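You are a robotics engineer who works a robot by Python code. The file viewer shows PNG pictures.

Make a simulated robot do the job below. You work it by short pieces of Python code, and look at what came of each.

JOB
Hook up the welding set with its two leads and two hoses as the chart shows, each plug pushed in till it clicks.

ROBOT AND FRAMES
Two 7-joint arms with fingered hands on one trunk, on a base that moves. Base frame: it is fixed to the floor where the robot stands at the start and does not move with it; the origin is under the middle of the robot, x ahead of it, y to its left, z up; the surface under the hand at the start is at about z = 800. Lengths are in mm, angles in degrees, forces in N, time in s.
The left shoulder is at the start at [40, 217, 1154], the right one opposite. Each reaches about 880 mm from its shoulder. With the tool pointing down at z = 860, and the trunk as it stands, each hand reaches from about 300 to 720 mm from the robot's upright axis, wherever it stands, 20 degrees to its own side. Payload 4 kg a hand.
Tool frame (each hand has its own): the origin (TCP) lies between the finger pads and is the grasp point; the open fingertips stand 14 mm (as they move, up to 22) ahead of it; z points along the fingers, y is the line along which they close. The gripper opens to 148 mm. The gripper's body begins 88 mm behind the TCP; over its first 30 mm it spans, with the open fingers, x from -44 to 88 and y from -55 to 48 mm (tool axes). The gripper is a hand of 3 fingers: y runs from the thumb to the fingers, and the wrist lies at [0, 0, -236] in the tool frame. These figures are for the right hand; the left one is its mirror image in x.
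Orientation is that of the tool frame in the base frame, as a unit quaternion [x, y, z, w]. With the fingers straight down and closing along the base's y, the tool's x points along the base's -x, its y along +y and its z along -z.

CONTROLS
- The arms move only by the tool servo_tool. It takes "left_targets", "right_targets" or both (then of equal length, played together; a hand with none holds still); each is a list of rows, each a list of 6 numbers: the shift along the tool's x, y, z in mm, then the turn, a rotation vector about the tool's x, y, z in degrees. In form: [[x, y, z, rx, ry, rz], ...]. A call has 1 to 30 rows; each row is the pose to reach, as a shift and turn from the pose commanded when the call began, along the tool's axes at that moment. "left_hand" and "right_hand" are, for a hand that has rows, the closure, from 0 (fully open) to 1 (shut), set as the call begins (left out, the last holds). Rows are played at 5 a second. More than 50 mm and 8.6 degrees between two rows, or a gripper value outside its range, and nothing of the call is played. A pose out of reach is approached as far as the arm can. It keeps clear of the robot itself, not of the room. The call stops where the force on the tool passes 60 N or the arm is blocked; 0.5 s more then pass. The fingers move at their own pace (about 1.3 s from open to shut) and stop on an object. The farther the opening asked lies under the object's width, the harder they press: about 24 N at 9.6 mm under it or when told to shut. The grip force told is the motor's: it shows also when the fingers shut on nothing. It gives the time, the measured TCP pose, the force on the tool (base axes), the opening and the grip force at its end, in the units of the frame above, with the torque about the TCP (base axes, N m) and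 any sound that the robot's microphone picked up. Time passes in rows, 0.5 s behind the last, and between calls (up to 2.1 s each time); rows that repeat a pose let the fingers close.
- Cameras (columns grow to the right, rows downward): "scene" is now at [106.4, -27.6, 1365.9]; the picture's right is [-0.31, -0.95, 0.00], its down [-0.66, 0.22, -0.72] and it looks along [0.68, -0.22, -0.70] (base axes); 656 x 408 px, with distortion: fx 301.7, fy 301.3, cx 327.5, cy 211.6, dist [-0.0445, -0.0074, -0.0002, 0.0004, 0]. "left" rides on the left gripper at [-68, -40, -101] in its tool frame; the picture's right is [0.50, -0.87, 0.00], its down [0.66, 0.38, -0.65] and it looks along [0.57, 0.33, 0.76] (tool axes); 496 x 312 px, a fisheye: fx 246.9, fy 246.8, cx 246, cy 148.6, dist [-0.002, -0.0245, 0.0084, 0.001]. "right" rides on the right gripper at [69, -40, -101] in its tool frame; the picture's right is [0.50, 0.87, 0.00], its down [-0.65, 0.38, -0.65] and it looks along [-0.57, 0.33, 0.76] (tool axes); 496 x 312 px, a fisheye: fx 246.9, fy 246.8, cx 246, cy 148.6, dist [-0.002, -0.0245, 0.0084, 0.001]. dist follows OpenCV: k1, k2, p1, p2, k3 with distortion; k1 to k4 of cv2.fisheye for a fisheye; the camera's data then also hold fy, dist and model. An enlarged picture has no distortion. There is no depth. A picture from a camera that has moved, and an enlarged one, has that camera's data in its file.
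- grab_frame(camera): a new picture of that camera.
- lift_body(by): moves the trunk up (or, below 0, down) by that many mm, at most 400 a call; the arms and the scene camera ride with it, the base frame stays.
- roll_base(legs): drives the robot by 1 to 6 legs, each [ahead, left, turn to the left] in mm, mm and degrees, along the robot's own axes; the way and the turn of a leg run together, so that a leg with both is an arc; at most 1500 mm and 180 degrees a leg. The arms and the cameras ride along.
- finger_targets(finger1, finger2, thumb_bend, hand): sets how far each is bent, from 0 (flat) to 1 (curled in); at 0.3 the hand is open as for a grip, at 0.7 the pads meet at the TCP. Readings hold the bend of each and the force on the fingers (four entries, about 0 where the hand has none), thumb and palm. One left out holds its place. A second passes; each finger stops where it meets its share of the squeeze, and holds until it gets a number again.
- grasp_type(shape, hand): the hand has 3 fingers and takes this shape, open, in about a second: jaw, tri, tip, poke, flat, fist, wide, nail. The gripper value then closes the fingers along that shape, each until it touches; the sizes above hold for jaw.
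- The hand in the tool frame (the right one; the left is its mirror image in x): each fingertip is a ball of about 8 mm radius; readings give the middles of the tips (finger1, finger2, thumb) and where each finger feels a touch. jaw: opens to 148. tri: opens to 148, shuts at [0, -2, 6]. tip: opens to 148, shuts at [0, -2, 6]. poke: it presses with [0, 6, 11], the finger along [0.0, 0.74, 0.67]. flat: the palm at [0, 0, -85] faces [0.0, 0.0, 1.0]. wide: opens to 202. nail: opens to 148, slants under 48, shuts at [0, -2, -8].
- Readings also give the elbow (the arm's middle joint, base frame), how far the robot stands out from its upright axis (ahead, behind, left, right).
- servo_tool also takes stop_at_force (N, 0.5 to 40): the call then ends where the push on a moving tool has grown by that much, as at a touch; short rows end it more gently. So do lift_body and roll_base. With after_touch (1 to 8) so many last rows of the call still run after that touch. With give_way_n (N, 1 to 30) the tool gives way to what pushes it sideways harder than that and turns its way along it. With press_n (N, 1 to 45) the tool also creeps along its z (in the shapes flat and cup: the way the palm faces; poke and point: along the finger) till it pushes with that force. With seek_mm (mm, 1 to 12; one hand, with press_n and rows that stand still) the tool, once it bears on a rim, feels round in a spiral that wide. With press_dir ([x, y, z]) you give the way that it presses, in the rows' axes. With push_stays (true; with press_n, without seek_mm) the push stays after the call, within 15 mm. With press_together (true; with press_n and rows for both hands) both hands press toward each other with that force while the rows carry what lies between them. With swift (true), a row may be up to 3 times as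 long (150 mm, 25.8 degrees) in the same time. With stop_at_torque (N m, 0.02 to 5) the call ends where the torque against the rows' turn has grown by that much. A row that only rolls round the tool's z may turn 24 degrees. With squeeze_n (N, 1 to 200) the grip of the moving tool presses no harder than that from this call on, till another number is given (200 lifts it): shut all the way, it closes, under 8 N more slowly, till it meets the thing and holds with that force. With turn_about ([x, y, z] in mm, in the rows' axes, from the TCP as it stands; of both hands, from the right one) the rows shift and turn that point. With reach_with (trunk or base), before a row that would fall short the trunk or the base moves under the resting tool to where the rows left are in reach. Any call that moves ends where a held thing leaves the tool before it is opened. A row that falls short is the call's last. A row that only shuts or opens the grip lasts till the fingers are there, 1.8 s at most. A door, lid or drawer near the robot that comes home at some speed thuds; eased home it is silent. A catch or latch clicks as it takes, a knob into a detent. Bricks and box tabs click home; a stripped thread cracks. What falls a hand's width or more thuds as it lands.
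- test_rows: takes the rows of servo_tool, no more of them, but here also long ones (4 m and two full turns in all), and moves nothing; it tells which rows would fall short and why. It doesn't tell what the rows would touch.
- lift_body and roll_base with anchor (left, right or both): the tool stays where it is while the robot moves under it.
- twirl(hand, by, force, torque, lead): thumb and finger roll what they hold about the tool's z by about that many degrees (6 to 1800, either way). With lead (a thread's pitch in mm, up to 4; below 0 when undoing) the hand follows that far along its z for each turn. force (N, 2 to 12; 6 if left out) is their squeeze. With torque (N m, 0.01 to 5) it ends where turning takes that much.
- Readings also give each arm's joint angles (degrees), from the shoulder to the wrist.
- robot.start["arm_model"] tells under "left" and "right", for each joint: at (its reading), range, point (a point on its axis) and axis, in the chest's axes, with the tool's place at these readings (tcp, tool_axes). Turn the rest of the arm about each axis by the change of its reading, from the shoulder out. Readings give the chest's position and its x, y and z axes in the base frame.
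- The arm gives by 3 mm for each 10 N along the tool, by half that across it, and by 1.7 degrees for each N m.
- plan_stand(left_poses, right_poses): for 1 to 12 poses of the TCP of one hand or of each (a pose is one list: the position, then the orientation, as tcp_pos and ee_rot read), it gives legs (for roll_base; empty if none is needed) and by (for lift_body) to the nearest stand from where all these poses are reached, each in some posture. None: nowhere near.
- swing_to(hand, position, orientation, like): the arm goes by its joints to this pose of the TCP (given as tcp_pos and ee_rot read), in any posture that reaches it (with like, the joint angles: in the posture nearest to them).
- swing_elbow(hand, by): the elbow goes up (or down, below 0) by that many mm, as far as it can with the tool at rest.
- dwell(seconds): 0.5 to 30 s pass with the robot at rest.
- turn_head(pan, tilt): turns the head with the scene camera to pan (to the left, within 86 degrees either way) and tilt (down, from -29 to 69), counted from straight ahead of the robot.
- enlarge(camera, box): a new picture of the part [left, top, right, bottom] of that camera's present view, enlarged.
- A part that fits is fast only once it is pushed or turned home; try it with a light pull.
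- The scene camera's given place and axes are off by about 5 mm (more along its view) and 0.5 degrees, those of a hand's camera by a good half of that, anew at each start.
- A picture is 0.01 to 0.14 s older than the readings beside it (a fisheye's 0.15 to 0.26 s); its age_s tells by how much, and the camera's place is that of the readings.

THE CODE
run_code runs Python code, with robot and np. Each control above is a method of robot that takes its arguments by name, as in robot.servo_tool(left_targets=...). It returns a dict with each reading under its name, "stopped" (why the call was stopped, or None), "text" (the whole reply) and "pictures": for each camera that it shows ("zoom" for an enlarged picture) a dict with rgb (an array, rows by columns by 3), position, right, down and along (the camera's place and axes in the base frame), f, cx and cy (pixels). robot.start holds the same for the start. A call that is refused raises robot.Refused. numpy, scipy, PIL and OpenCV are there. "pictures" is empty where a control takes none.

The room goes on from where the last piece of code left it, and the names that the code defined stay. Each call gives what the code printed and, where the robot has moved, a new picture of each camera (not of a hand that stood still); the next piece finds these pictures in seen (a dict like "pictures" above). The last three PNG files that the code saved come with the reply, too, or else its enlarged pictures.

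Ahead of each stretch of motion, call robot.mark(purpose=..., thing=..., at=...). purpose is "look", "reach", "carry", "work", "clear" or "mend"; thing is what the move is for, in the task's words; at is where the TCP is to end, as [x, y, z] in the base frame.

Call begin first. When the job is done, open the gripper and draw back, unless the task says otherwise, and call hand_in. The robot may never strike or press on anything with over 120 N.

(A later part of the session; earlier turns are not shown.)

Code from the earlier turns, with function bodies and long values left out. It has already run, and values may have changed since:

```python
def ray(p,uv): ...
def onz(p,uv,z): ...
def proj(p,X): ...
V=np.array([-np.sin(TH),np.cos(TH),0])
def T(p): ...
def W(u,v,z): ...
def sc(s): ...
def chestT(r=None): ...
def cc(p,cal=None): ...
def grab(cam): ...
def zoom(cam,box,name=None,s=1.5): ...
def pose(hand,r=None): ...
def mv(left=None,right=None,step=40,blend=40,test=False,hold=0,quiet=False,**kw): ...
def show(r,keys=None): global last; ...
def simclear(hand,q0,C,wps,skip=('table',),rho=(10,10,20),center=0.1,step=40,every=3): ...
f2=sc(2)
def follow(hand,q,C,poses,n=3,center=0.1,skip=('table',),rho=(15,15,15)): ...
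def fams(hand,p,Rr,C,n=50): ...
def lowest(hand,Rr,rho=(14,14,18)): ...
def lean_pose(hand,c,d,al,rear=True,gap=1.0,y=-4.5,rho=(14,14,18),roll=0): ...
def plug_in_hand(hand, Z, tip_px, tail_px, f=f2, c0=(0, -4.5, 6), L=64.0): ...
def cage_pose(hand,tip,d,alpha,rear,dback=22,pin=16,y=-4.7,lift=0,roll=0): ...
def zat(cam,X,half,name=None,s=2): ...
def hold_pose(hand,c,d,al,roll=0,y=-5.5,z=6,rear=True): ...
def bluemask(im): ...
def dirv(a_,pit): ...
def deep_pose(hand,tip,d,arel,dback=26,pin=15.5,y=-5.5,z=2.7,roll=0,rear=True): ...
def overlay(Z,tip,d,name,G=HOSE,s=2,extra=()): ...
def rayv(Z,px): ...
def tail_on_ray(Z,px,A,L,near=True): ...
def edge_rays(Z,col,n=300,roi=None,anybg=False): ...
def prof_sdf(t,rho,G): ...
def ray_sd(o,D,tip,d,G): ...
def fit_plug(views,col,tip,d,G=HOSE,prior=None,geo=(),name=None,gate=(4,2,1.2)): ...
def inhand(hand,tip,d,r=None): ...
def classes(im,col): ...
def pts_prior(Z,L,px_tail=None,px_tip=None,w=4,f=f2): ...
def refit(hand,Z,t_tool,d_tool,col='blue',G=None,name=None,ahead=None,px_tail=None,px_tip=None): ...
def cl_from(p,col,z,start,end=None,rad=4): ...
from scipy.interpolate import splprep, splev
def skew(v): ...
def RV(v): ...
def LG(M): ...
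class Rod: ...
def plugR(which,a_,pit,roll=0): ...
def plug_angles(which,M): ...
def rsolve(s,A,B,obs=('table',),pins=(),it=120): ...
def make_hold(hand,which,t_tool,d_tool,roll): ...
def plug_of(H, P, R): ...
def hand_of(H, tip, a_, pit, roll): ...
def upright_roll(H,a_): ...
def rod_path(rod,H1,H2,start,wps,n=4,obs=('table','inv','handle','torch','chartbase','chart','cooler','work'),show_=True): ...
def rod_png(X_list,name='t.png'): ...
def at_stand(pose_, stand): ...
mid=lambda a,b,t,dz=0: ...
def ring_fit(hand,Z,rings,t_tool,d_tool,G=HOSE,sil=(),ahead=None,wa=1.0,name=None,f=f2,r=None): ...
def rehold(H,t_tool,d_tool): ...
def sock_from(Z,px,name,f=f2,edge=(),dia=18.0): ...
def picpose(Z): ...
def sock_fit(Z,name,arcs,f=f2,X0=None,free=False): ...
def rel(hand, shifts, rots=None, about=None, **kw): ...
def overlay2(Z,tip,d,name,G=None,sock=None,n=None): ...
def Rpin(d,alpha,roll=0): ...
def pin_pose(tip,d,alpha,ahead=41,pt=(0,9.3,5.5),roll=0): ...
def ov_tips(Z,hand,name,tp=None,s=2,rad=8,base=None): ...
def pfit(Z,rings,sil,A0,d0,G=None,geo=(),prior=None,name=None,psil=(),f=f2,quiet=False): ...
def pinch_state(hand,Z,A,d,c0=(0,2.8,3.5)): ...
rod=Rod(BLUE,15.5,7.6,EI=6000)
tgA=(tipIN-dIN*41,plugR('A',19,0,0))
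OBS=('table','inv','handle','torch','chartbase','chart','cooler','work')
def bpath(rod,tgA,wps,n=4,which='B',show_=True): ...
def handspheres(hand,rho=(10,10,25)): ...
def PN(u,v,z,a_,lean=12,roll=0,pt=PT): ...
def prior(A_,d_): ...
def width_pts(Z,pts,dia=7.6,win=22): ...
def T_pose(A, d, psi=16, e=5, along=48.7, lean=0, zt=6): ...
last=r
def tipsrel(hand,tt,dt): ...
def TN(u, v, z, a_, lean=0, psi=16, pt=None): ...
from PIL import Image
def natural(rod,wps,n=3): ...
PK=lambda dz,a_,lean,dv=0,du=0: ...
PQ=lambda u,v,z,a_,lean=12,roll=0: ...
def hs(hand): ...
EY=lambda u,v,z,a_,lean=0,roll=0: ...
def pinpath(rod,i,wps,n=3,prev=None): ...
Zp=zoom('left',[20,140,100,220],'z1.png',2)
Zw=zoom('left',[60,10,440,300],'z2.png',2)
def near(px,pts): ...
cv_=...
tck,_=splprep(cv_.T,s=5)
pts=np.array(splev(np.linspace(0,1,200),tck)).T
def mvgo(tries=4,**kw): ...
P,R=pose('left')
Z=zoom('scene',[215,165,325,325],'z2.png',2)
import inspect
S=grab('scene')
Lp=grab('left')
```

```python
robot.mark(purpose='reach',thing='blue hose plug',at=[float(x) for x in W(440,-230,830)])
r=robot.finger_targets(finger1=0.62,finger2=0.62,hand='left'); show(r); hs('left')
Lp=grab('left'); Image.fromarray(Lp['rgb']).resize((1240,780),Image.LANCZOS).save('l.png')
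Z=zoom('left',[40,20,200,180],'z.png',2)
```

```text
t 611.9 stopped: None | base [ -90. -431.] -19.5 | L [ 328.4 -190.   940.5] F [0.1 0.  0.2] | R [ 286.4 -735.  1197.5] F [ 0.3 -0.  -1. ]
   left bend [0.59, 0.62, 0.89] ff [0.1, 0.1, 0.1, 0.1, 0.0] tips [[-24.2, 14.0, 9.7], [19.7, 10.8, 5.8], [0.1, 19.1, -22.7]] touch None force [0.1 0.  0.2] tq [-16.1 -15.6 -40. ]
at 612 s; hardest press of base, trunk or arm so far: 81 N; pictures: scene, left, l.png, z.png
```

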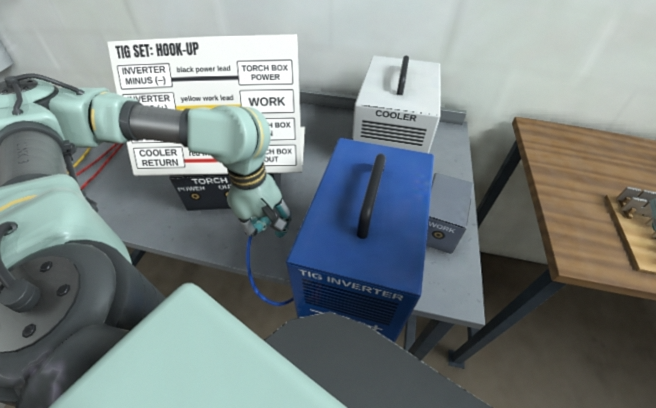

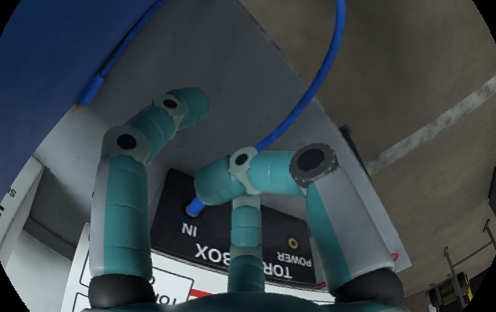

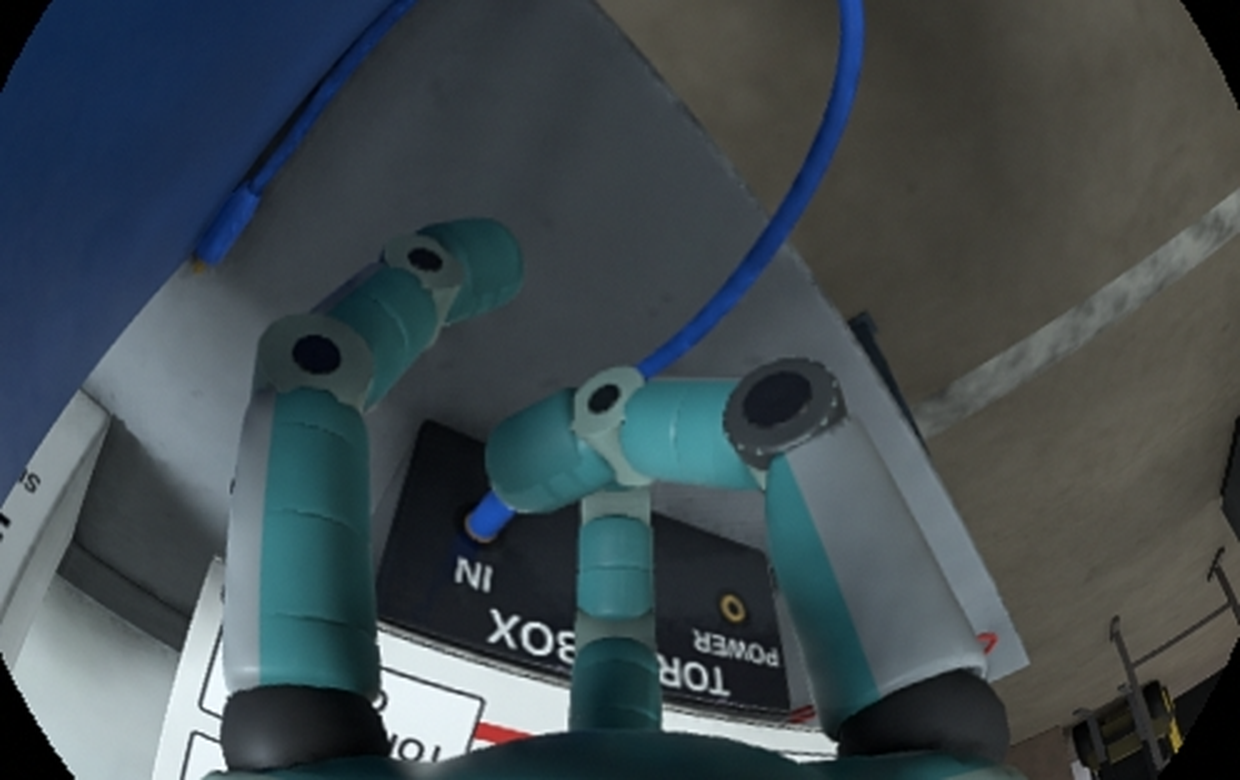

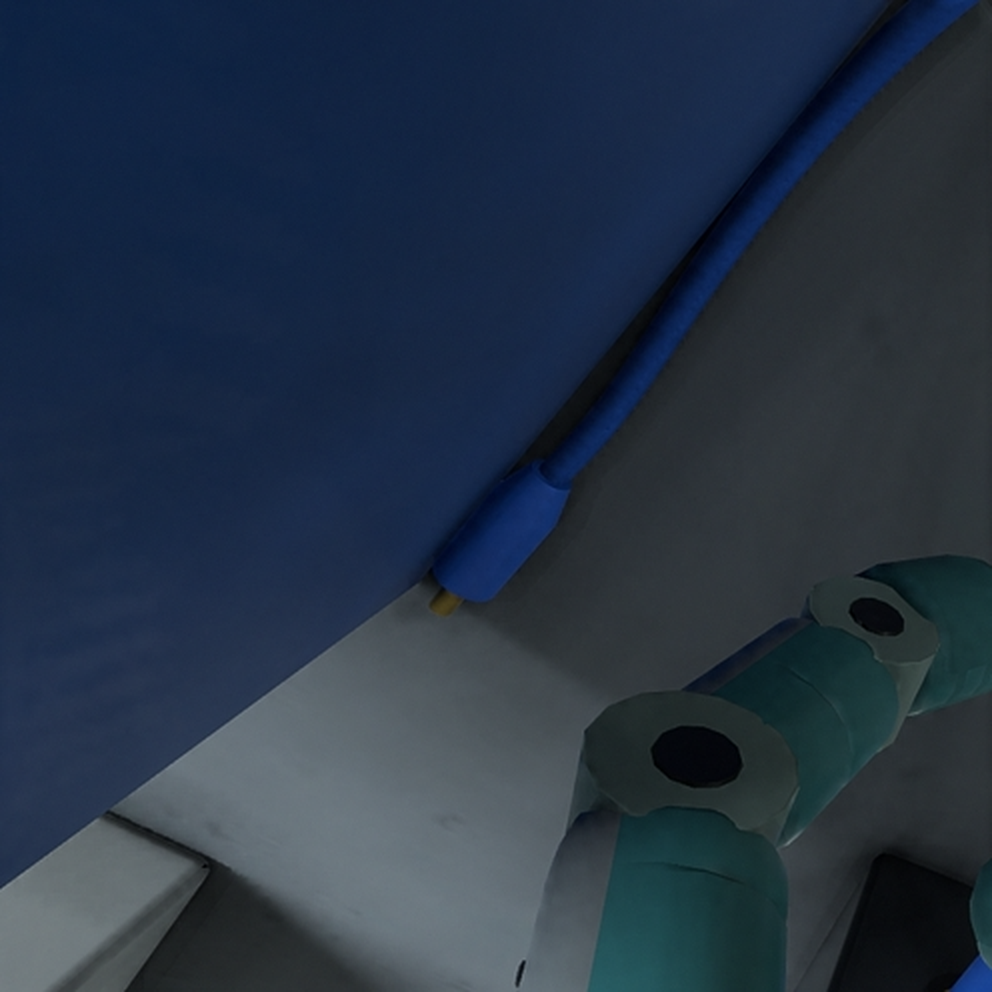

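```python
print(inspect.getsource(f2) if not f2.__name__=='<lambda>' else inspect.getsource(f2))
q=cc(Z)
for nm,p,z in [('tip',(440,610),811),('face',(462,580),810),('tail',(556,474),808),('c1',(612,410),806),('c2',(680,305),806),('c3',(760,190),806),('c4',(860,80),806),('c5',(950,0),806),('invcorner',(425,580),802),('invb',(650,305),802),('invb',(880,5),802)]:
    print(nm,T(onz(q,f2(*p),z)))
ql=cc(Lp)
for p in [(850,5),(850,80),(820,170),(760,260),(700,325),(645,368)]:
    print(p,[T(onz(ql,np.array(p)/2.5,z)).round() for z in (810,830,850)])
qs=cc(S)
for p in [(502,475),(497,510),(500,550),(515,585),(540,604),(565,607),(585,598)]:
    print(p,[T(onz(qs,np.array(p)/2,z)).round() for z in (800,820,840)])
```

```text
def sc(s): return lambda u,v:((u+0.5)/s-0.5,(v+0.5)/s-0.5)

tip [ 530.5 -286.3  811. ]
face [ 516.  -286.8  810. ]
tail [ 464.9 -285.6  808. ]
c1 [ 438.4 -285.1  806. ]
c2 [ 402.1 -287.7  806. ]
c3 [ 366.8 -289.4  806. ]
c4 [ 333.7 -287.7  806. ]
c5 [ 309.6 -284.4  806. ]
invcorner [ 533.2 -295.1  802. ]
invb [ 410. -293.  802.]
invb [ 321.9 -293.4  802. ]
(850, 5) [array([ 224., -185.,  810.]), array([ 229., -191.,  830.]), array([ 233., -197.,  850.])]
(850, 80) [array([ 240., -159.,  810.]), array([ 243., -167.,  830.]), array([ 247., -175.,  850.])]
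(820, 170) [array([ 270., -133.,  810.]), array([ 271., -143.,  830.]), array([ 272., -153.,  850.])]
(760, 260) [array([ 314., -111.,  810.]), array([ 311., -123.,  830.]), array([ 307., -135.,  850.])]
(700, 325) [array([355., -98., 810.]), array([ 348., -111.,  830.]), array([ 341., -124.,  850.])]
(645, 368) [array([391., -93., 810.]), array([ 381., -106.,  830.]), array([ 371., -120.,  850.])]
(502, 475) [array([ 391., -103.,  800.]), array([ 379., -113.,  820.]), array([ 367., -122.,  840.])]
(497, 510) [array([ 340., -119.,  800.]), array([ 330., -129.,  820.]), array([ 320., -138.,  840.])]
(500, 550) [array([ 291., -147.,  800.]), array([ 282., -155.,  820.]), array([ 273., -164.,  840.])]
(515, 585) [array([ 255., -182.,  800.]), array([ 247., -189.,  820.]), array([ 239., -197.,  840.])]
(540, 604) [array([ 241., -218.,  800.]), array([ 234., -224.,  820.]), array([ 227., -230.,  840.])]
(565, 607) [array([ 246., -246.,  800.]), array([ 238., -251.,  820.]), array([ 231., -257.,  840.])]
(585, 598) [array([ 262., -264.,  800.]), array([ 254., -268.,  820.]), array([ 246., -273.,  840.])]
at 612 s; hardest press of base, trunk or arm so far: 81 N; pictures: none, as the robot has not moved
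```

```python
print([k for k in dir(Rod) if not k.startswith('__')]); print(OBS); print(tgA[0]); print({k:(np.shape(v_) if np.ndim(v_) else v_) for k,v_ in vars(rod).items()})
```

```text
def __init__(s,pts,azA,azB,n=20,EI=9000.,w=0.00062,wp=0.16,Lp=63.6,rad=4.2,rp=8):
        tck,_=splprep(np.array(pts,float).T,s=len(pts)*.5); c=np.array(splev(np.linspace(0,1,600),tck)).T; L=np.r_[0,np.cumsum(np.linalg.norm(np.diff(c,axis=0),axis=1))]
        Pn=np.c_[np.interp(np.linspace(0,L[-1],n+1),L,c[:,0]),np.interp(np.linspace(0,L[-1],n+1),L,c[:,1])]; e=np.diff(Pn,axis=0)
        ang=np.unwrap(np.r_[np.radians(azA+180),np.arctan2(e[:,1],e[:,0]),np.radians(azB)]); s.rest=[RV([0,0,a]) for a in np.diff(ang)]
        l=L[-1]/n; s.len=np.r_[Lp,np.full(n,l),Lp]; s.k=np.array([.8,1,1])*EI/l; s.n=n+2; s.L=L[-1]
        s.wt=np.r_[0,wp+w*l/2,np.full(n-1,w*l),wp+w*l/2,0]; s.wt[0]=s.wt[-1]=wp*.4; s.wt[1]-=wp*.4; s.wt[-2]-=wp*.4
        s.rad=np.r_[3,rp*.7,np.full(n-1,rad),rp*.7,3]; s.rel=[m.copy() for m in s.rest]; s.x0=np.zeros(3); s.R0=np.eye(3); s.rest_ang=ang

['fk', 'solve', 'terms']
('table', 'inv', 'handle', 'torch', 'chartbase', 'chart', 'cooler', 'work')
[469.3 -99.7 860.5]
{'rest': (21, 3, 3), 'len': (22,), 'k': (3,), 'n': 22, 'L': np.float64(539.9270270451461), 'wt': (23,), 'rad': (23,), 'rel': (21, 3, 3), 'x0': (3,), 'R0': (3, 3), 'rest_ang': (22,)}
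at 612 s; hardest press of base, trunk or arm so far: 81 N; pictures: none, as the robot has not moved
```

```python
import copy
# triangulate the loop: left-cam rays vs scene polyline
from scipy.interpolate import splprep,splev
sp=np.array([(502,475),(497,510),(500,550),(515,585),(540,604),(565,607),(585,598)])/2
tck,_=splprep(sp.T,s=0,k=3); SP=np.array(splev(np.linspace(0,1,200),tck)).T
for p in [(850,5),(850,80),(820,170),(760,260),(700,325),(645,368)]:
    best=min(((np.linalg.norm(SP-proj(qs,onz(ql,np.array(p)/2.5,z)-7*V)[0],axis=1).min(),z) for z in np.arange(790,900,2.)))
    print(p,np.round(best,1),T(onz(ql,np.array(p)/2.5,best[1])).round())
print(np.degrees(rod.rest_ang).round())
print(np.degrees(np.diff(rod.rest_ang)).round())
```

```text
(850, 5) [  0.2 850. ] [ 233. -197.  850.]
(850, 80) [  0.2 858. ] [ 248. -179.  858.]
(820, 170) [  0.2 864. ] [ 272. -161.  864.]
(760, 260) [  0.1 862. ] [ 306. -143.  862.]
(700, 325) [  0. 856.] [ 339. -128.  856.]
(645, 368) [  2.9 824. ] [ 384. -102.  824.]
[196. 191. 184. 179. 176. 176. 178. 182. 190. 213. 249. 301. 336. 358. 367. 370. 372. 373. 372. 371. 368. 368.]
[-5. -7. -5. -3. -0.  2.  4.  8. 23. 36. 52. 35. 22.  9.  3.  2.  1. -0. -2. -3. -1.]
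at 612 s; hardest press of base, trunk or arm so far: 81 N; pictures: none, as the robot has not moved
```

```python
ptsN=[(449.5,-106.5),(400,-117),(339,-128),(306,-143),(272,-161),(248,-179),(234,-200),(232,-228),(245,-255),(272,-274),(310,-284),(367,-289),(420,-286.5),(465,-286)]
rn=Rod(ptsN,19,0,EI=8000.); print(rn.L, np.degrees(np.diff(rn.rest_ang)).round())
rn.len=rn.len.copy(); rn.len[1:-1]*=540/rn.L
rn.x0=rod.x0.copy(); rn.R0=rod.R0.copy()
X=rn.fk()[0]; print(X[[0,1,-2,-1]].round())
E,wr,cont,X0n=rn.solve(tgA,None,obs=OBS); print(X0n.round()[::2], sorted({c[0] for c in cont}))
rr,XS=natural(rn,[X0n[-2]*.4+X0n[-1]*.6,(472,-187,810),(472,-195,900),(484,-220,1018),(530,-238,1046),(595,-272,1042),(652,-295,990),(662,-318,905),(668,-335,863),(684,-345,863)])
rod_png([X0n]+XS)
```

```text
529.049400247382 [-6. -3. -0.  3.  5.  6.  6.  7. 15. 27. 30. 25. 19. 15.  7.  4.  3.  1.  0. -1. -1.]
[[ 508.  -86.  860.]
 [ 448. -107.  860.]
 [ 463. -291.  860.]
 [ 527. -291.  860.]]
[[ 504.  -88.  860.]
 [ 418. -114.  858.]
 [ 365. -123.  850.]
 [ 314. -136.  840.]
 [ 267. -160.  827.]
 [ 229. -196.  815.]
 [ 233. -247.  806.]
 [ 275. -280.  804.]
 [ 328. -289.  805.]
 [ 382. -290.  806.]
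 [ 436. -289.  806.]
 [ 527. -289.  804.]] ['inv', 'table', 'torch']
[ 472. -187.  810.] az 27 pitch 2 hose az 28 pitch 2 f [ 0.1 -0.1 -0.2] zmax 860.0 ['table', 'torch']
[ 472. -195.  900.] az 28 pitch 28 hose az 29 pitch 28 f [-0.  -0.1 -0.3] zmax 919.0 ['table', 'torch']
[ 484. -220. 1018.] az 24 pitch 40 hose az 27 pitch 39 f [-0.2 -0.  -0.4] zmax 1044.0 ['inv', 'torch']
[ 530. -238. 1046.] az 13 pitch 31 hose az 16 pitch 29 f [-0.3  0.  -0.5] zmax 1067.0 ['inv', 'torch']
[ 595. -272. 1042.] az 1 pitch 19 hose az 3 pitch 17 f [-0.4  0.1 -0.4] zmax 1055.0 ['inv', 'torch']
[ 652. -295.  990.] az -7 pitch 5 hose az -5 pitch 3 f [-0.5  0.2 -0.3] zmax 993.0 ['inv', 'torch']
[ 662. -318.  905.] az -15 pitch -10 hose az -13 pitch -12 f [-0.5  0.3 -0.2] zmax 968.0 ['inv', 'torch']
[ 668. -335.  863.] az -22 pitch -16 hose az -21 pitch -19 f [-0.5  0.4 -0.2] zmax 957.0 ['inv', 'torch']
[ 684. -345.  863.] az -27 pitch -19 hose az -24 pitch -21 f [-0.9  0.3 -0.2] zmax 963.0 ['cooler', 'inv', 'torch']
at 612 s; hardest press of base, trunk or arm so far: 81 N; pictures: t.png
```

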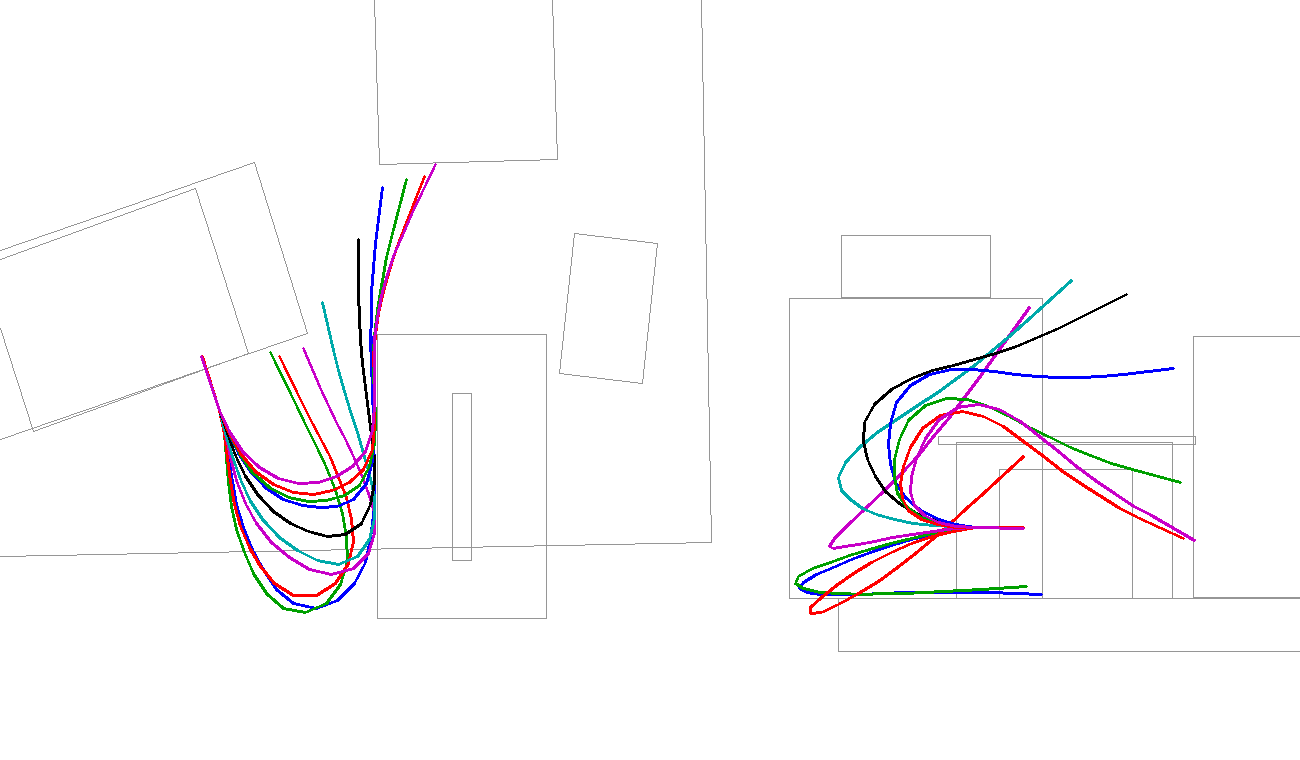

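```python
robot.mark(purpose='mend',thing='blue hose',at=[float(x) for x in W(291,-212,835)])
r=robot.finger_targets(finger1=0.3,hand='left'); show(r); hs('left')
f1t=np.array(last['left_fingertips'][0],float)
FC=lambda u,v,z,a_,lean=0,roll=0: PN(u,v,z,a_,lean,roll,pt=tuple(f1t))
C=chestT(last); q0=np.array(last['left_joint angles'],float)
comb=[FC(252,-279,880,-58),FC(250,-283,828,-60),FC(295,-283,813,-55),FC(400,-283,812,-40),FC(485,-283,812,-22)]
simclear('left',q0,C,comb,rho=(60,22,-1),every=2)
```

```text
t 613.3 stopped: None | base [ -90. -431.] -19.5 | L [ 328.4 -190.   940.5] F [ 0.8 -0.3  0.4] | R [ 286.4 -735.  1197.5] F [-0.3  0.2 -0.4]
   left bend [0.33, 0.62, 0.91] ff [0.1, 0.0, 0.0, 0.0, 0.0] tips [[-65.7, 37.2, 7.2], [19.7, 10.8, 5.8], [-0.7, 18.9, -21.6]] touch None force [ 0.8 -0.3  0.4] tq [-28.6  -9.  -20. ]
0 tcp [ 321. -189.  938.] err 0 q [  90.   81. -105.  136.  108.  -95.   93.] mg 8 elb [ 224.   68. 1227.] [(25, 'inv', 'finger'), (116, 'handle', 'cam')]
2 tcp [ 310. -197.  921.] err 0 q [  87.   79. -106.  137.  103.  -93.   80.] mg 7 elb [ 231.   64. 1222.] [(14, 'inv', 'finger'), (132, 'handle', 'cam')]
4 tcp [ 299. -205.  904.] err 0 q [  84.   78. -107.  139.   98.  -91.   67.] mg 5 elb [ 239.   58. 1215.] [(8, 'inv', 'finger'), (136, 'handle', 'finger')]
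6 tcp [ 289. -214.  871.] err 0 q [  78.   75. -109.  138.   90.  -87.   55.] mg 6 elb [ 251.   47. 1200.] [(6, 'inv', 'finger'), (127, 'handle', 'fore')]
8 tcp [ 338. -214.  822.] err 0 q [  74.   70. -109.  124.   87.  -78.   50.] mg 20 elb [ 271.   27. 1182.] [(3, 'inv', 'finger'), (125, 'torch', 'finger')]
10 tcp [ 414. -209.  819.] err 0 q [  76.   65. -107.  108.   95.  -76.   49.] mg 36 elb [ 291.    6. 1183.] [(3, 'inv', 'finger'), (56, 'torch', 'finger')]
12 tcp [ 465. -208.  819.] err 0 q [  77.   61. -106.   96.  101.  -75.   54.] mg 41 elb [ 308.  -15. 1181.] [(3, 'inv', 'finger'), (15, 'chartbase', 'finger')]
13 tcp [ 475. -208.  819.] err 0 q [  77.   60. -105.   93.  102.  -75.   55.] mg 42 elb [ 312.  -20. 1181.] [(4, 'inv', 'finger'), (7, 'chartbase', 'finger')]
worst (3, 'inv', 'finger', 7)
at 613 s; hardest press of base, trunk or arm so far: 81 N; pictures: scene, left
```

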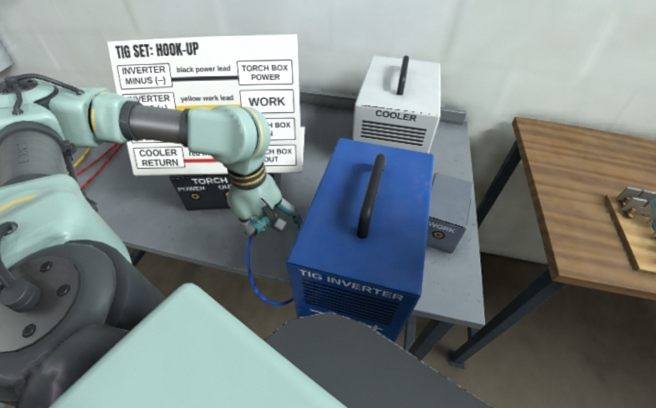

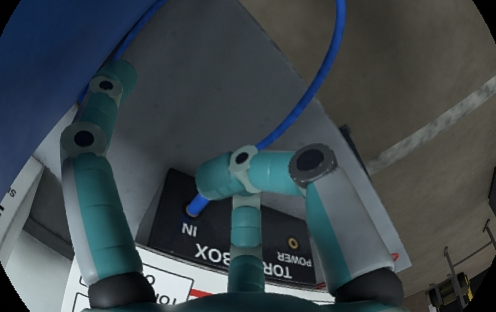

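```python
Lp=seen['left']; Lp=grab('left'); ql=cc(Lp); P,R=pose('left')
e=np.array([-.866,.5,0]); nrm=np.array([-.5,-.866,0])
for nm,p in [('dip',(106,86)),('pip',(83,138))]:
    o,v_=ray(ql,p); o=R.inv().apply(o-P); v_=R.inv().apply(v_); t=(9-o@nrm)/(v_@nrm); x=o+v_*t; print(nm,round(x@e,1),round(x[2],1))
robot.mark(purpose='mend',thing='blue hose',at=[float(x) for x in FC(250,-279,862,-60)[0]])
r=mv(left=[FC(250,-279,862,-60)],step=35,stop_at_force=None) if False else mv(left=[FC(250,-279,862,-60)],step=35)
hs('left')
Lp=grab('left'); Image.fromarray(Lp['rgb']).resize((1240,780),Image.LANCZOS).save('l.png')
Z=zoom('scene',[220,200,330,320],'z.png',1.5)
```

```text
dip 71.5 -18.1
pip 64.7 -48.5
t 615.5 stopped: None | base [ -90. -431.] -19.5 | L [ 286.9 -211.6  868.9] F [2.  4.1 1.1] | R [ 287.4 -733.1 1199.4] F [ 1.  -0.1 -0.1]
left at [ 286.9 -211.6  868.9] err [-1.4  2.3 -0.3] deg 0.2 elbow [ 249.    45.  1204.4] q [80.8, 75.5, -112.0, 139.2, 89.1, -85.7, 52.9]
   left bend [0.29, 0.62, 0.91] ff [4.9, 0.1, 0.0, 0.1, 0.0] tips [[-71.8, 40.5, 5.2], [19.7, 10.8, 5.8], [0.5, 18.7, -25.5]] touch [[-76.4, 49.1, 3.4], None, None] force [2.  4.1 1.1] tq [-112.9   58.8  -70. ]
at 615 s; hardest press of base, trunk or arm so far: 81 N; pictures: scene, left, l.png, z.png
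```

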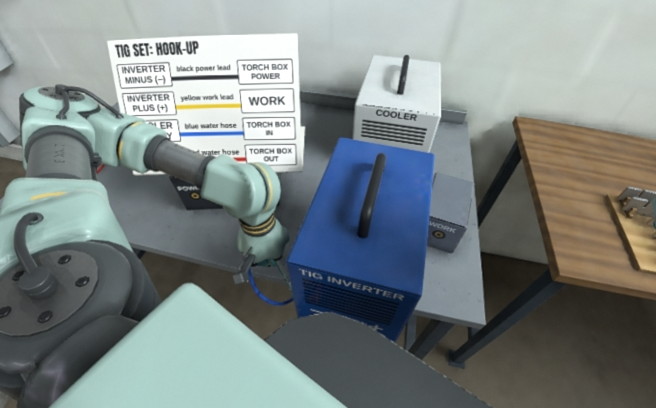

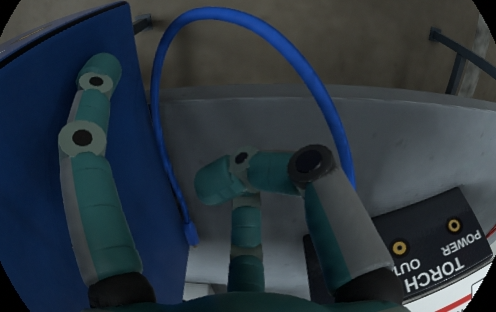

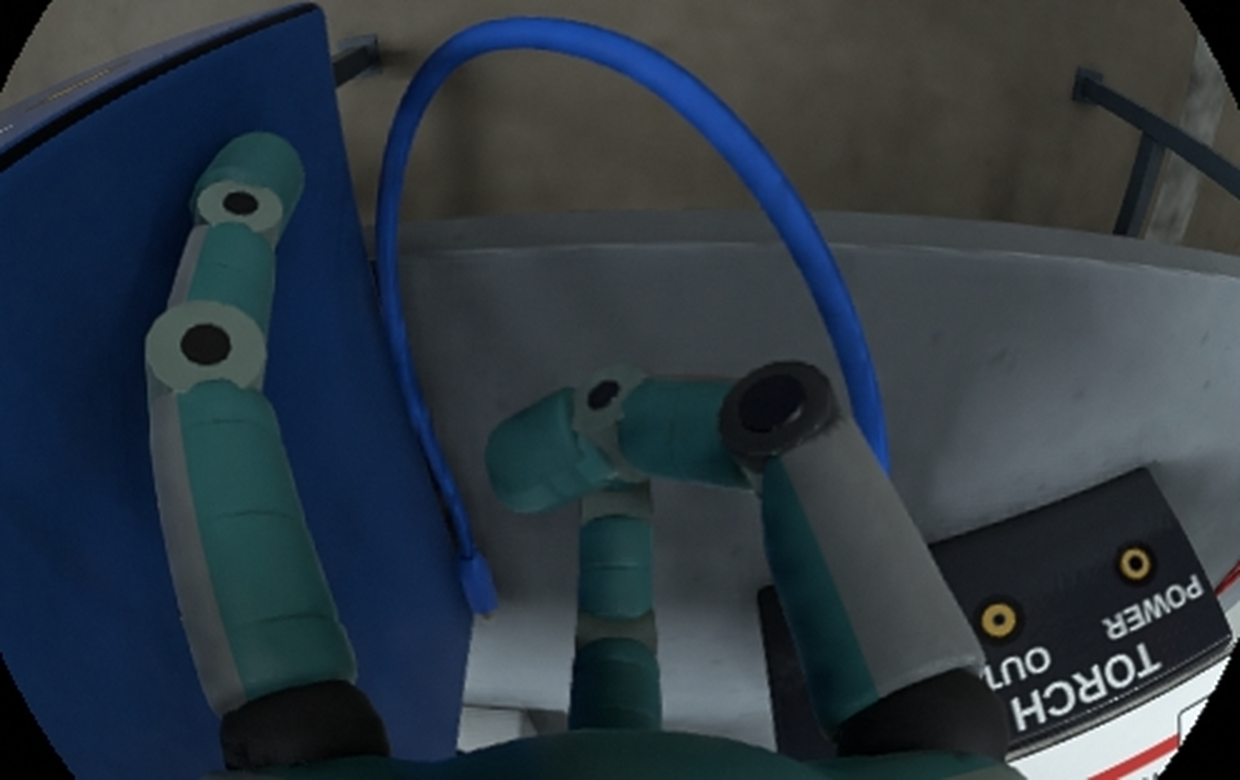

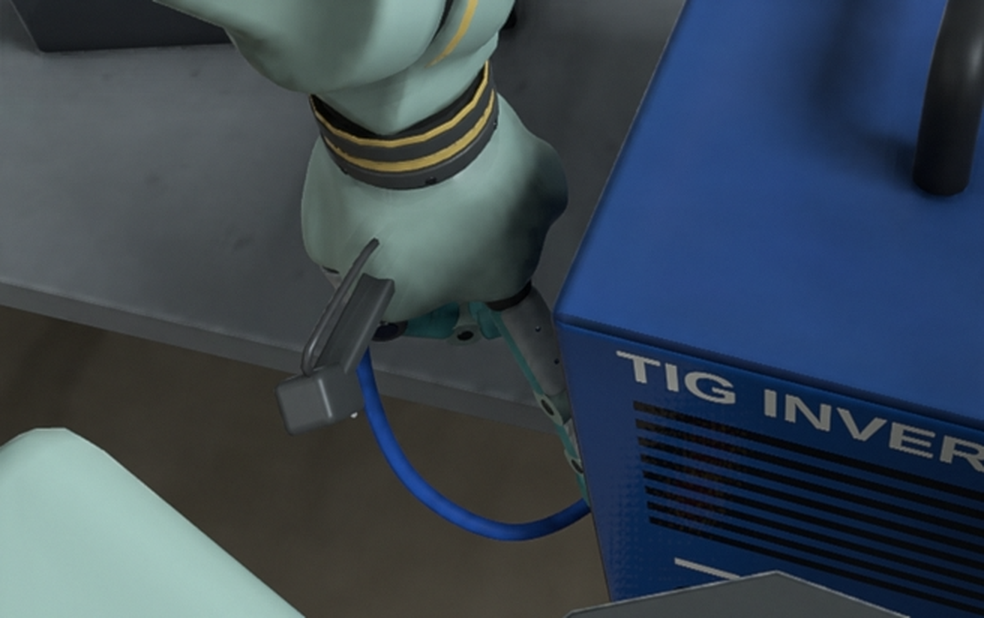

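```python
P,R=pose('left'); print('wall',T(P+R.apply(last['left_touch'][0])),'tip',T(P+R.apply(last['left_fingertips'][0])))
ql=cc(Lp); qz=cc(Z)
cl=np.array([(875,440),(850,340),(800,230),(720,120),(640,57),(540,32),(470,45),(420,90),(394,160),(387,250),(395,330),(418,420),(447,490),(468,550)])/2.5
tck,_=splprep(cl.T,s=0,k=3); CL=np.array(splev(np.linspace(0,1,500),tck)).T
for p in [(372,400),(392,462),(430,505),(470,526),(510,533),(550,527),(585,510)]:
    best=min(((np.linalg.norm(CL-proj(ql,onz(qz,sc(1.5)(*p),z)+7*V)[0],axis=1).min(),z) for z in np.arange(800,880,1.)))
    print(p,np.round(best,1),T(onz(qz,sc(1.5)(*p),best[1])+7*V).round())
for p in cl[7:]:
    print(p*2.5,[T(onz(ql,p,z)).round() for z in (806,815,825,835)])
```

```text
wall [ 245.2 -292.3  865.6] tip [ 244.9 -282.5  863.8]
(372, 400) [ 13.7 879. ] [ 249. -178.  879.]
(392, 462) [ 15.9 879. ] [ 227. -197.  879.]
(430, 505) [  9.6 821. ] [ 236. -199.  821.]
(470, 526) [  0.1 807. ] [ 237. -214.  807.]
(510, 533) [  0.4 835. ] [ 228. -240.  835.]
(550, 527) [  0.4 834. ] [ 235. -254.  834.]
(585, 510) [  0.4 830. ] [ 248. -265.  830.]
[420.  90.] [array([ 246., -268.,  806.]), array([ 244., -265.,  815.]), array([ 242., -261.,  825.]), array([ 239., -258.,  835.])]
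[394. 160.] [array([ 266., -279.,  806.]), array([ 263., -275.,  815.]), array([ 260., -271.,  825.]), array([ 256., -267.,  835.])]
[387. 250.] [array([ 297., -287.,  806.]), array([ 292., -283.,  815.]), array([ 287., -279.,  825.]), array([ 281., -274.,  835.])]
[395. 330.] [array([ 328., -292.,  806.]), array([ 322., -287.,  815.]), array([ 315., -283.,  825.]), array([ 307., -278.,  835.])]
[418. 420.] [array([ 372., -293.,  806.]), array([ 363., -289.,  815.]), array([ 353., -284.,  825.]), array([ 343., -279.,  835.])]
[447. 490.] [array([ 416., -290.,  806.]), array([ 404., -286.,  815.]), array([ 392., -281.,  825.]), array([ 379., -276.,  835.])]
[468. 550.] [array([ 464., -290.,  806.]), array([ 450., -286.,  815.]), array([ 434., -281.,  825.]), array([ 419., -276.,  835.])]
at 615 s; hardest press of base, trunk or arm so far: 81 N; pictures: none, as the robot has not moved
```

```python
f1t=np.array([-71.8,40.6,5.2])
FC=lambda u,v,z,a_,lean=0,roll=0: PN(u,v,z,a_,lean,roll,pt=tuple(f1t))
comb=[FC(243,-280.5,822,-60),FC(295,-280.5,813,-55),FC(400,-281,812.5,-42),FC(484,-281,814,-24,4)]
simclear('left',np.array(last['left_joint angles'],float),chestT(last),comb,rho=(66,22,-1),every=0)
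robot.mark(purpose='mend',thing='blue hose',at=[float(x) for x in comb[-1][0]])
r=mv(left=comb[:3],step=22,blend=12); hs('left')
Lp=grab('left'); Image.fromarray(Lp['rgb']).resize((1240,780),Image.LANCZOS).save('l.png')
```

```text
worst (5, 'inv', 'finger', 0)
t 618.1 stopped: None | base [ -90. -431.] -19.5 | L [ 418.5 -204.7  818.2] F [-1.9 -0.3  3.4] | R [ 286.5 -735.3 1198.6] F [-0.2  0.3 -0.4]
left at [ 418.5 -204.7  818.2] err [ 0.7 -4.2  0.5] deg 0.4 elbow [ 288.     5.2 1187.7] q [76.8, 66.6, -107.6, 108.1, 95.5, -74.9, 44.4]
   left bend [0.3, 0.62, 0.92] ff [0.1, 0.0, 0.1, 0.0, 0.1] tips [[-71.8, 40.5, 5.2], [19.7, 10.8, 5.8], [-0.3, 18.6, -21.7]] touch None force [-1.9 -0.3  3.4] tq [-248.4   89.4 -270. ]
at 618 s; hardest press of base, trunk or arm so far: 81 N; pictures: scene, left, l.png
```

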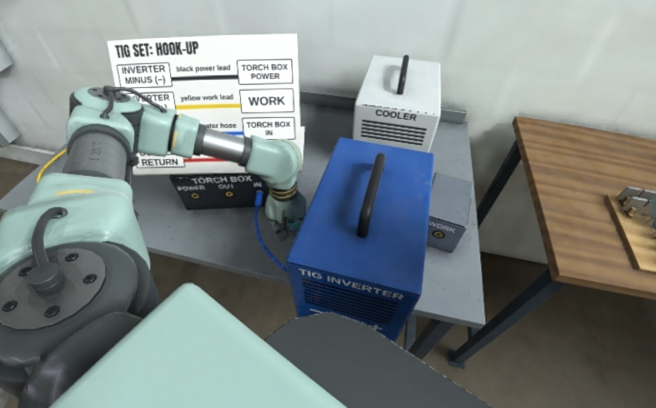

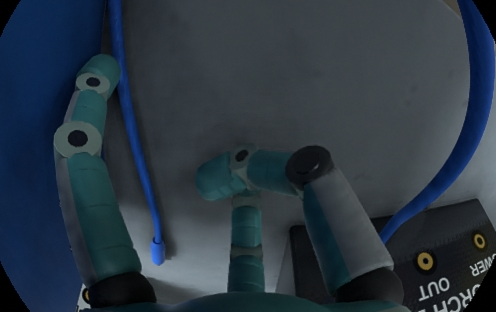

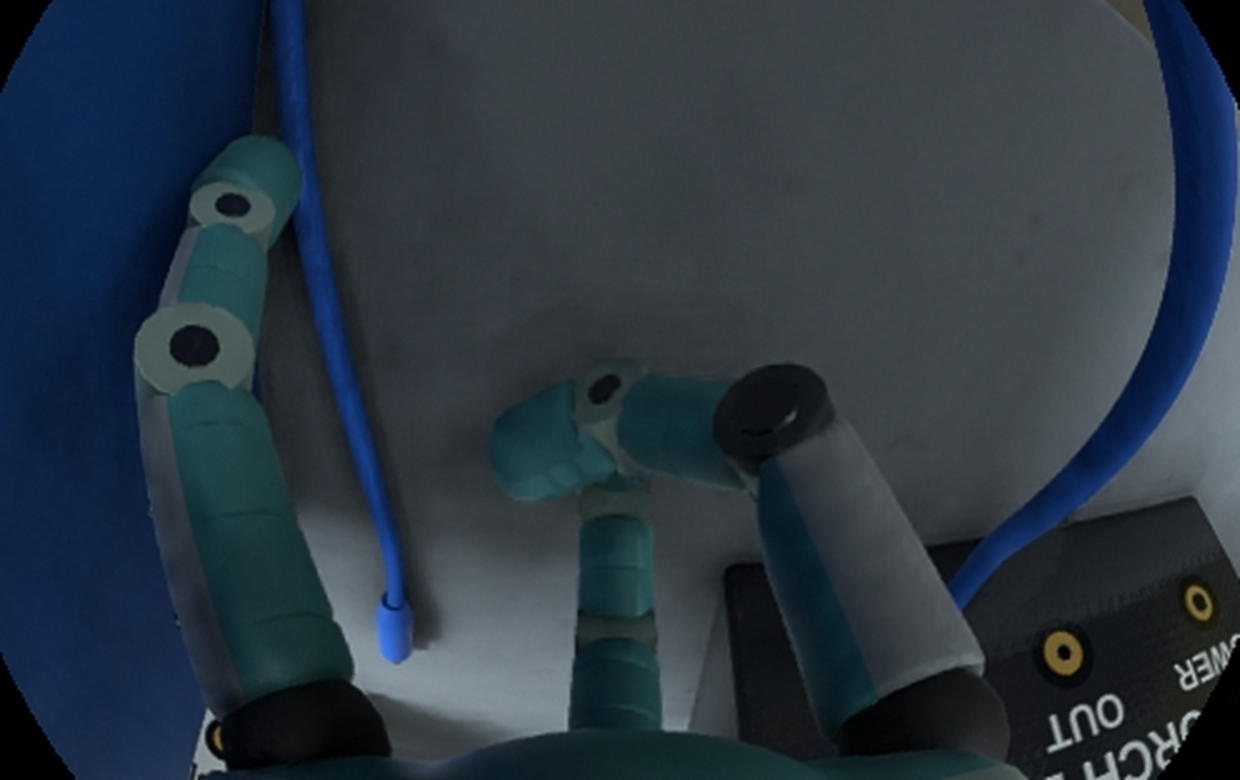

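```python
r=robot.grab_frame(camera='left'); print(r['text'][:1500])
Z=zoom('left',[110,190,210,290],'z.png',2)
ql=cc(Lp)
for p in [(288,5),(300,130),(318,260),(345,390),(378,500),(394,570),(395,600),(397,655)]:
    print(p,[T(onz(ql,np.array(p)/2.5,z)).round() for z in (806,810,820)])
```

```text
taken
(288, 5) [array([ 364., -287.,  806.]), array([ 363., -285.,  810.]), array([ 361., -280.,  820.])]
(300, 130) [array([ 391., -282.,  806.]), array([ 389., -280.,  810.]), array([ 384., -275.,  820.])]
(318, 260) [array([ 422., -276.,  806.]), array([ 419., -274.,  810.]), array([ 412., -270.,  820.])]
(345, 390) [array([ 461., -268.,  806.]), array([ 457., -267.,  810.]), array([ 446., -263.,  820.])]
(378, 500) [array([ 508., -258.,  806.]), array([ 502., -257.,  810.]), array([ 487., -254.,  820.])]
(394, 570) [array([ 552., -252.,  806.]), array([ 545., -251.,  810.]), array([ 526., -249.,  820.])]
(395, 600) [array([ 578., -252.,  806.]), array([ 570., -251.,  810.]), array([ 549., -249.,  820.])]
(397, 655) [array([ 642., -251.,  806.]), array([ 632., -250.,  810.]), array([ 605., -248.,  820.])]
at 618 s; hardest press of base, trunk or arm so far: 81 N; pictures: z.png
```

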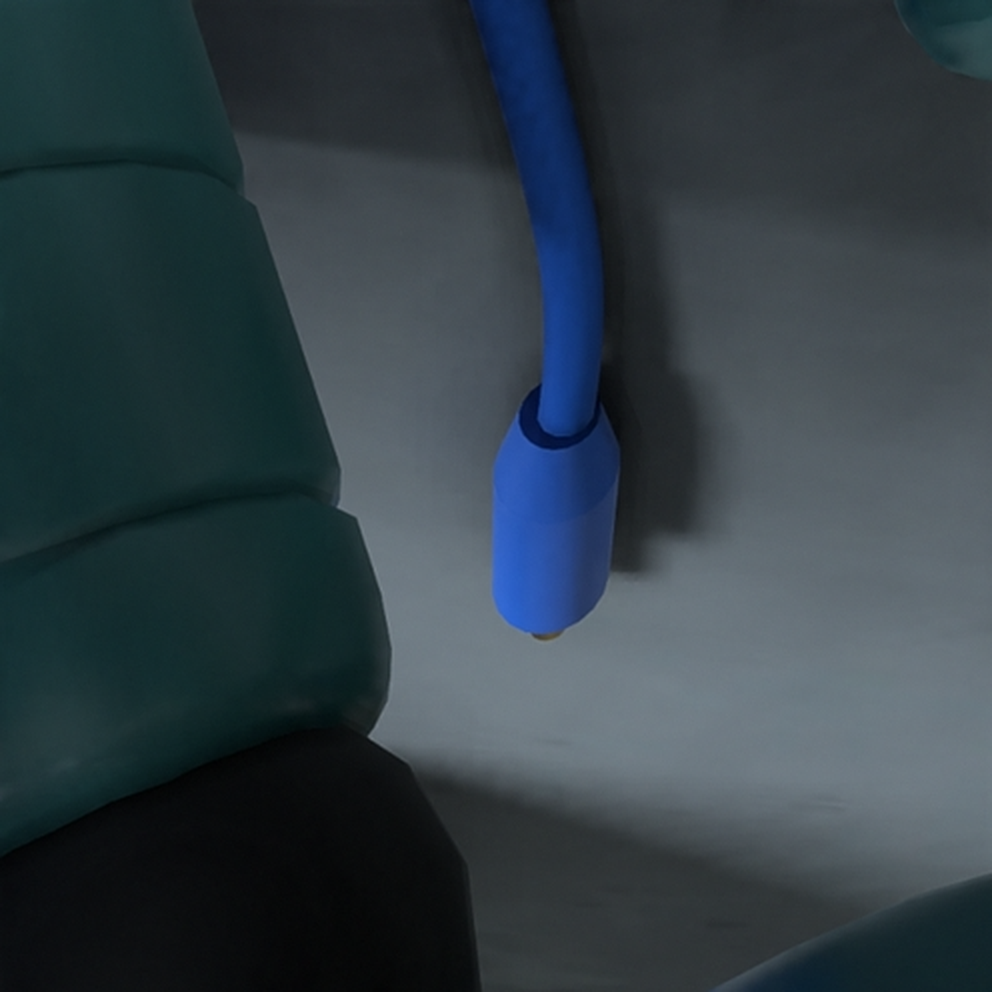

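```python
r=rel('left',[W(0,0.5,2),W(0,1,4),W(0,1,4),W(0,1,4),W(0,1,4)])
Lp=grab('left'); Image.fromarray(Lp['rgb']).resize((1240,780),Image.LANCZOS).save('l.png')
Z=zoom('left',[80,150,220,290],'z.png',2)
```

```text
moved [-0.9  2.2  3.8] | None | heard None | F [-0.1  0.   0.2]
   left bend [0.3, 0.62, 0.9] ff [0.0, 0.0, 0.0, 0.0, 0.0] tips [[-70.9, 40.5, 5.8], [19.7, 10.8, 5.8], [0.1, 19.3, -23.9]] touch None force [ 0.1 -0.3  0.1] tq [ 18.6 -25.6  20. ]
at 620 s; hardest press of base, trunk or arm so far: 81 N; pictures: scene, left, l.png, z.png
```

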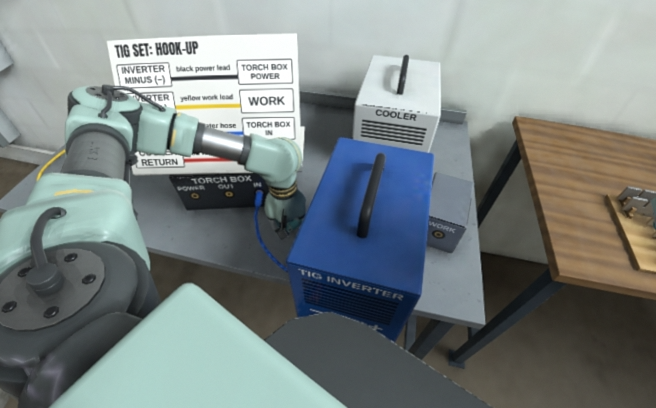

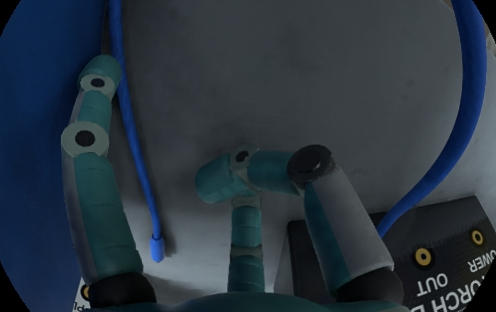

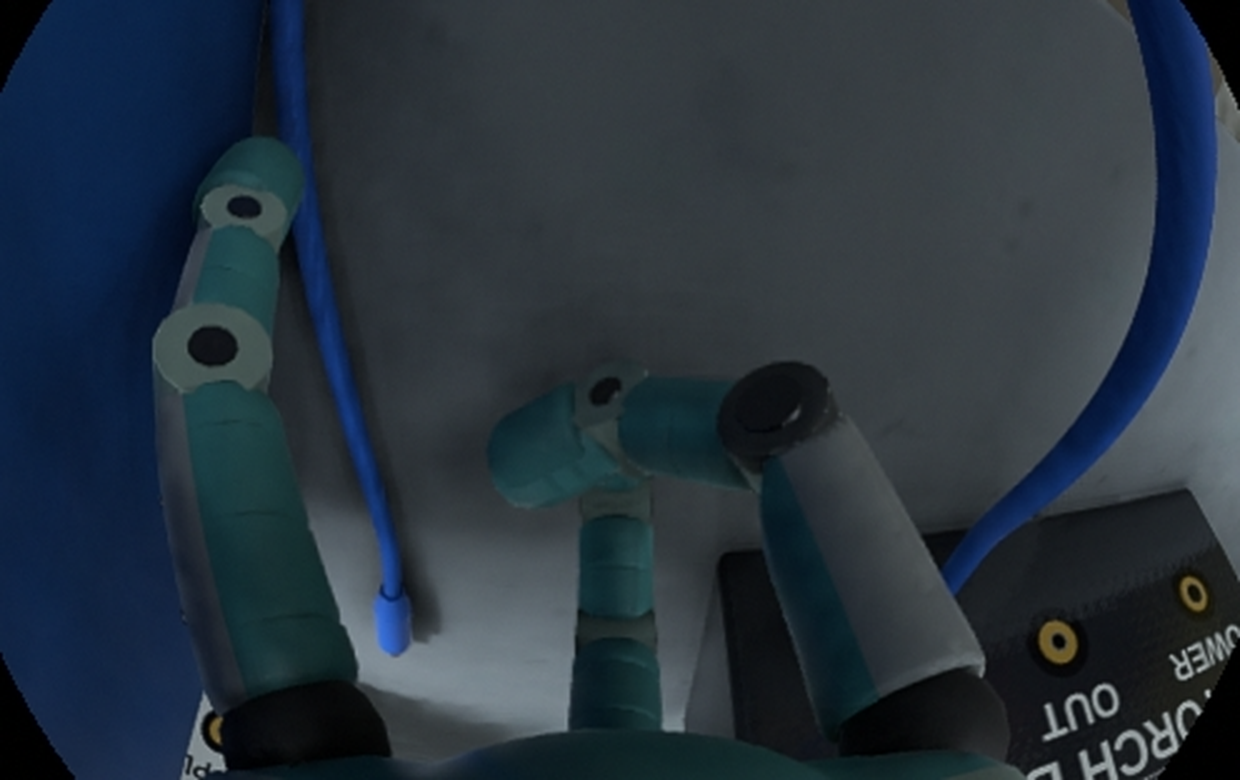

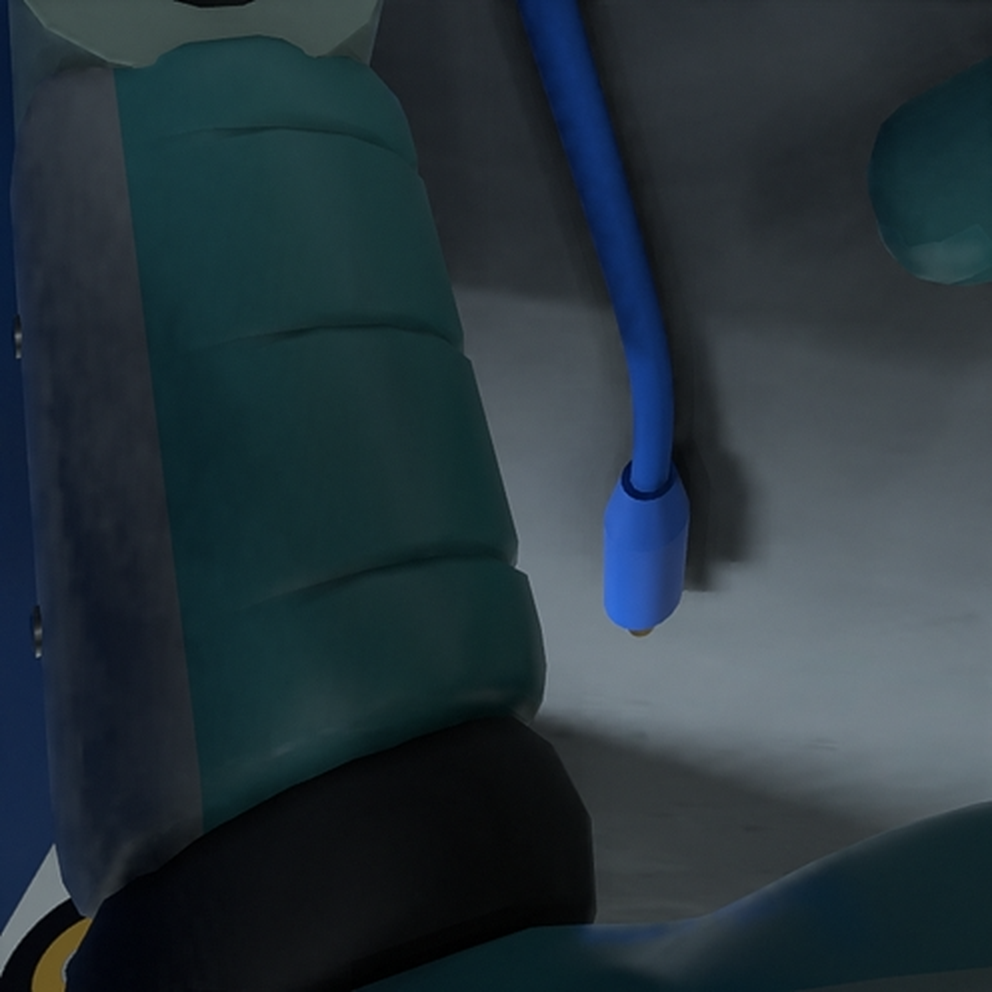

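```python
f1t=np.array([-71.3,40.5,5.5])
P,R=pose('left'); t_=T(P+R.apply(f1t)); print('tip',t_)
comb=[FC(t_[0],-281.5,812,-42),FC(478,-281.5,812.5,-27,2)]
simclear('left',np.array(last['left_joint angles'],float),chestT(last),comb,rho=(66,22,-1),every=0)
robot.mark(purpose='carry',thing='blue hose',at=[float(x) for x in comb[-1][0]])
r=mv(left=comb,step=12,blend=3,hold=2); hs('left')
Lp=grab('left'); Image.fromarray(Lp['rgb']).resize((1240,780),Image.LANCZOS).save('l.png')
```

```text
tip [ 399.8 -282.5  816.3]
worst (5, 'inv', 'finger', 0)
t 622.2 stopped: None | base [ -90. -431.] -19.5 | L [ 474.6 -200.3  816.6] F [ 0.3 -0.7 -0.4] | R [ 287.2 -734.6 1198.6] F [ 0.4 -0.8 -1. ]
left at [ 474.6 -200.3  816.6] err [ 0.4 -0.7  0. ] deg 0.3 elbow [ 301.8   -8.  1179.3] q [76.7, 63.3, -105.4, 96.2, 99.2, -72.7, 49.9]
   left bend [0.3, 0.62, 0.89] ff [0.1, 0.1, 0.0, 0.0, 0.0] tips [[-72.3, 41.5, 5.4], [19.7, 10.8, 5.8], [0.2, 18.4, -21.7]] touch None force [ 0.3 -0.7 -0.4] tq [-44.7 -24.6 -10. ]
at 622 s; hardest press of base, trunk or arm so far: 81 N; pictures: scene, left, l.png
```

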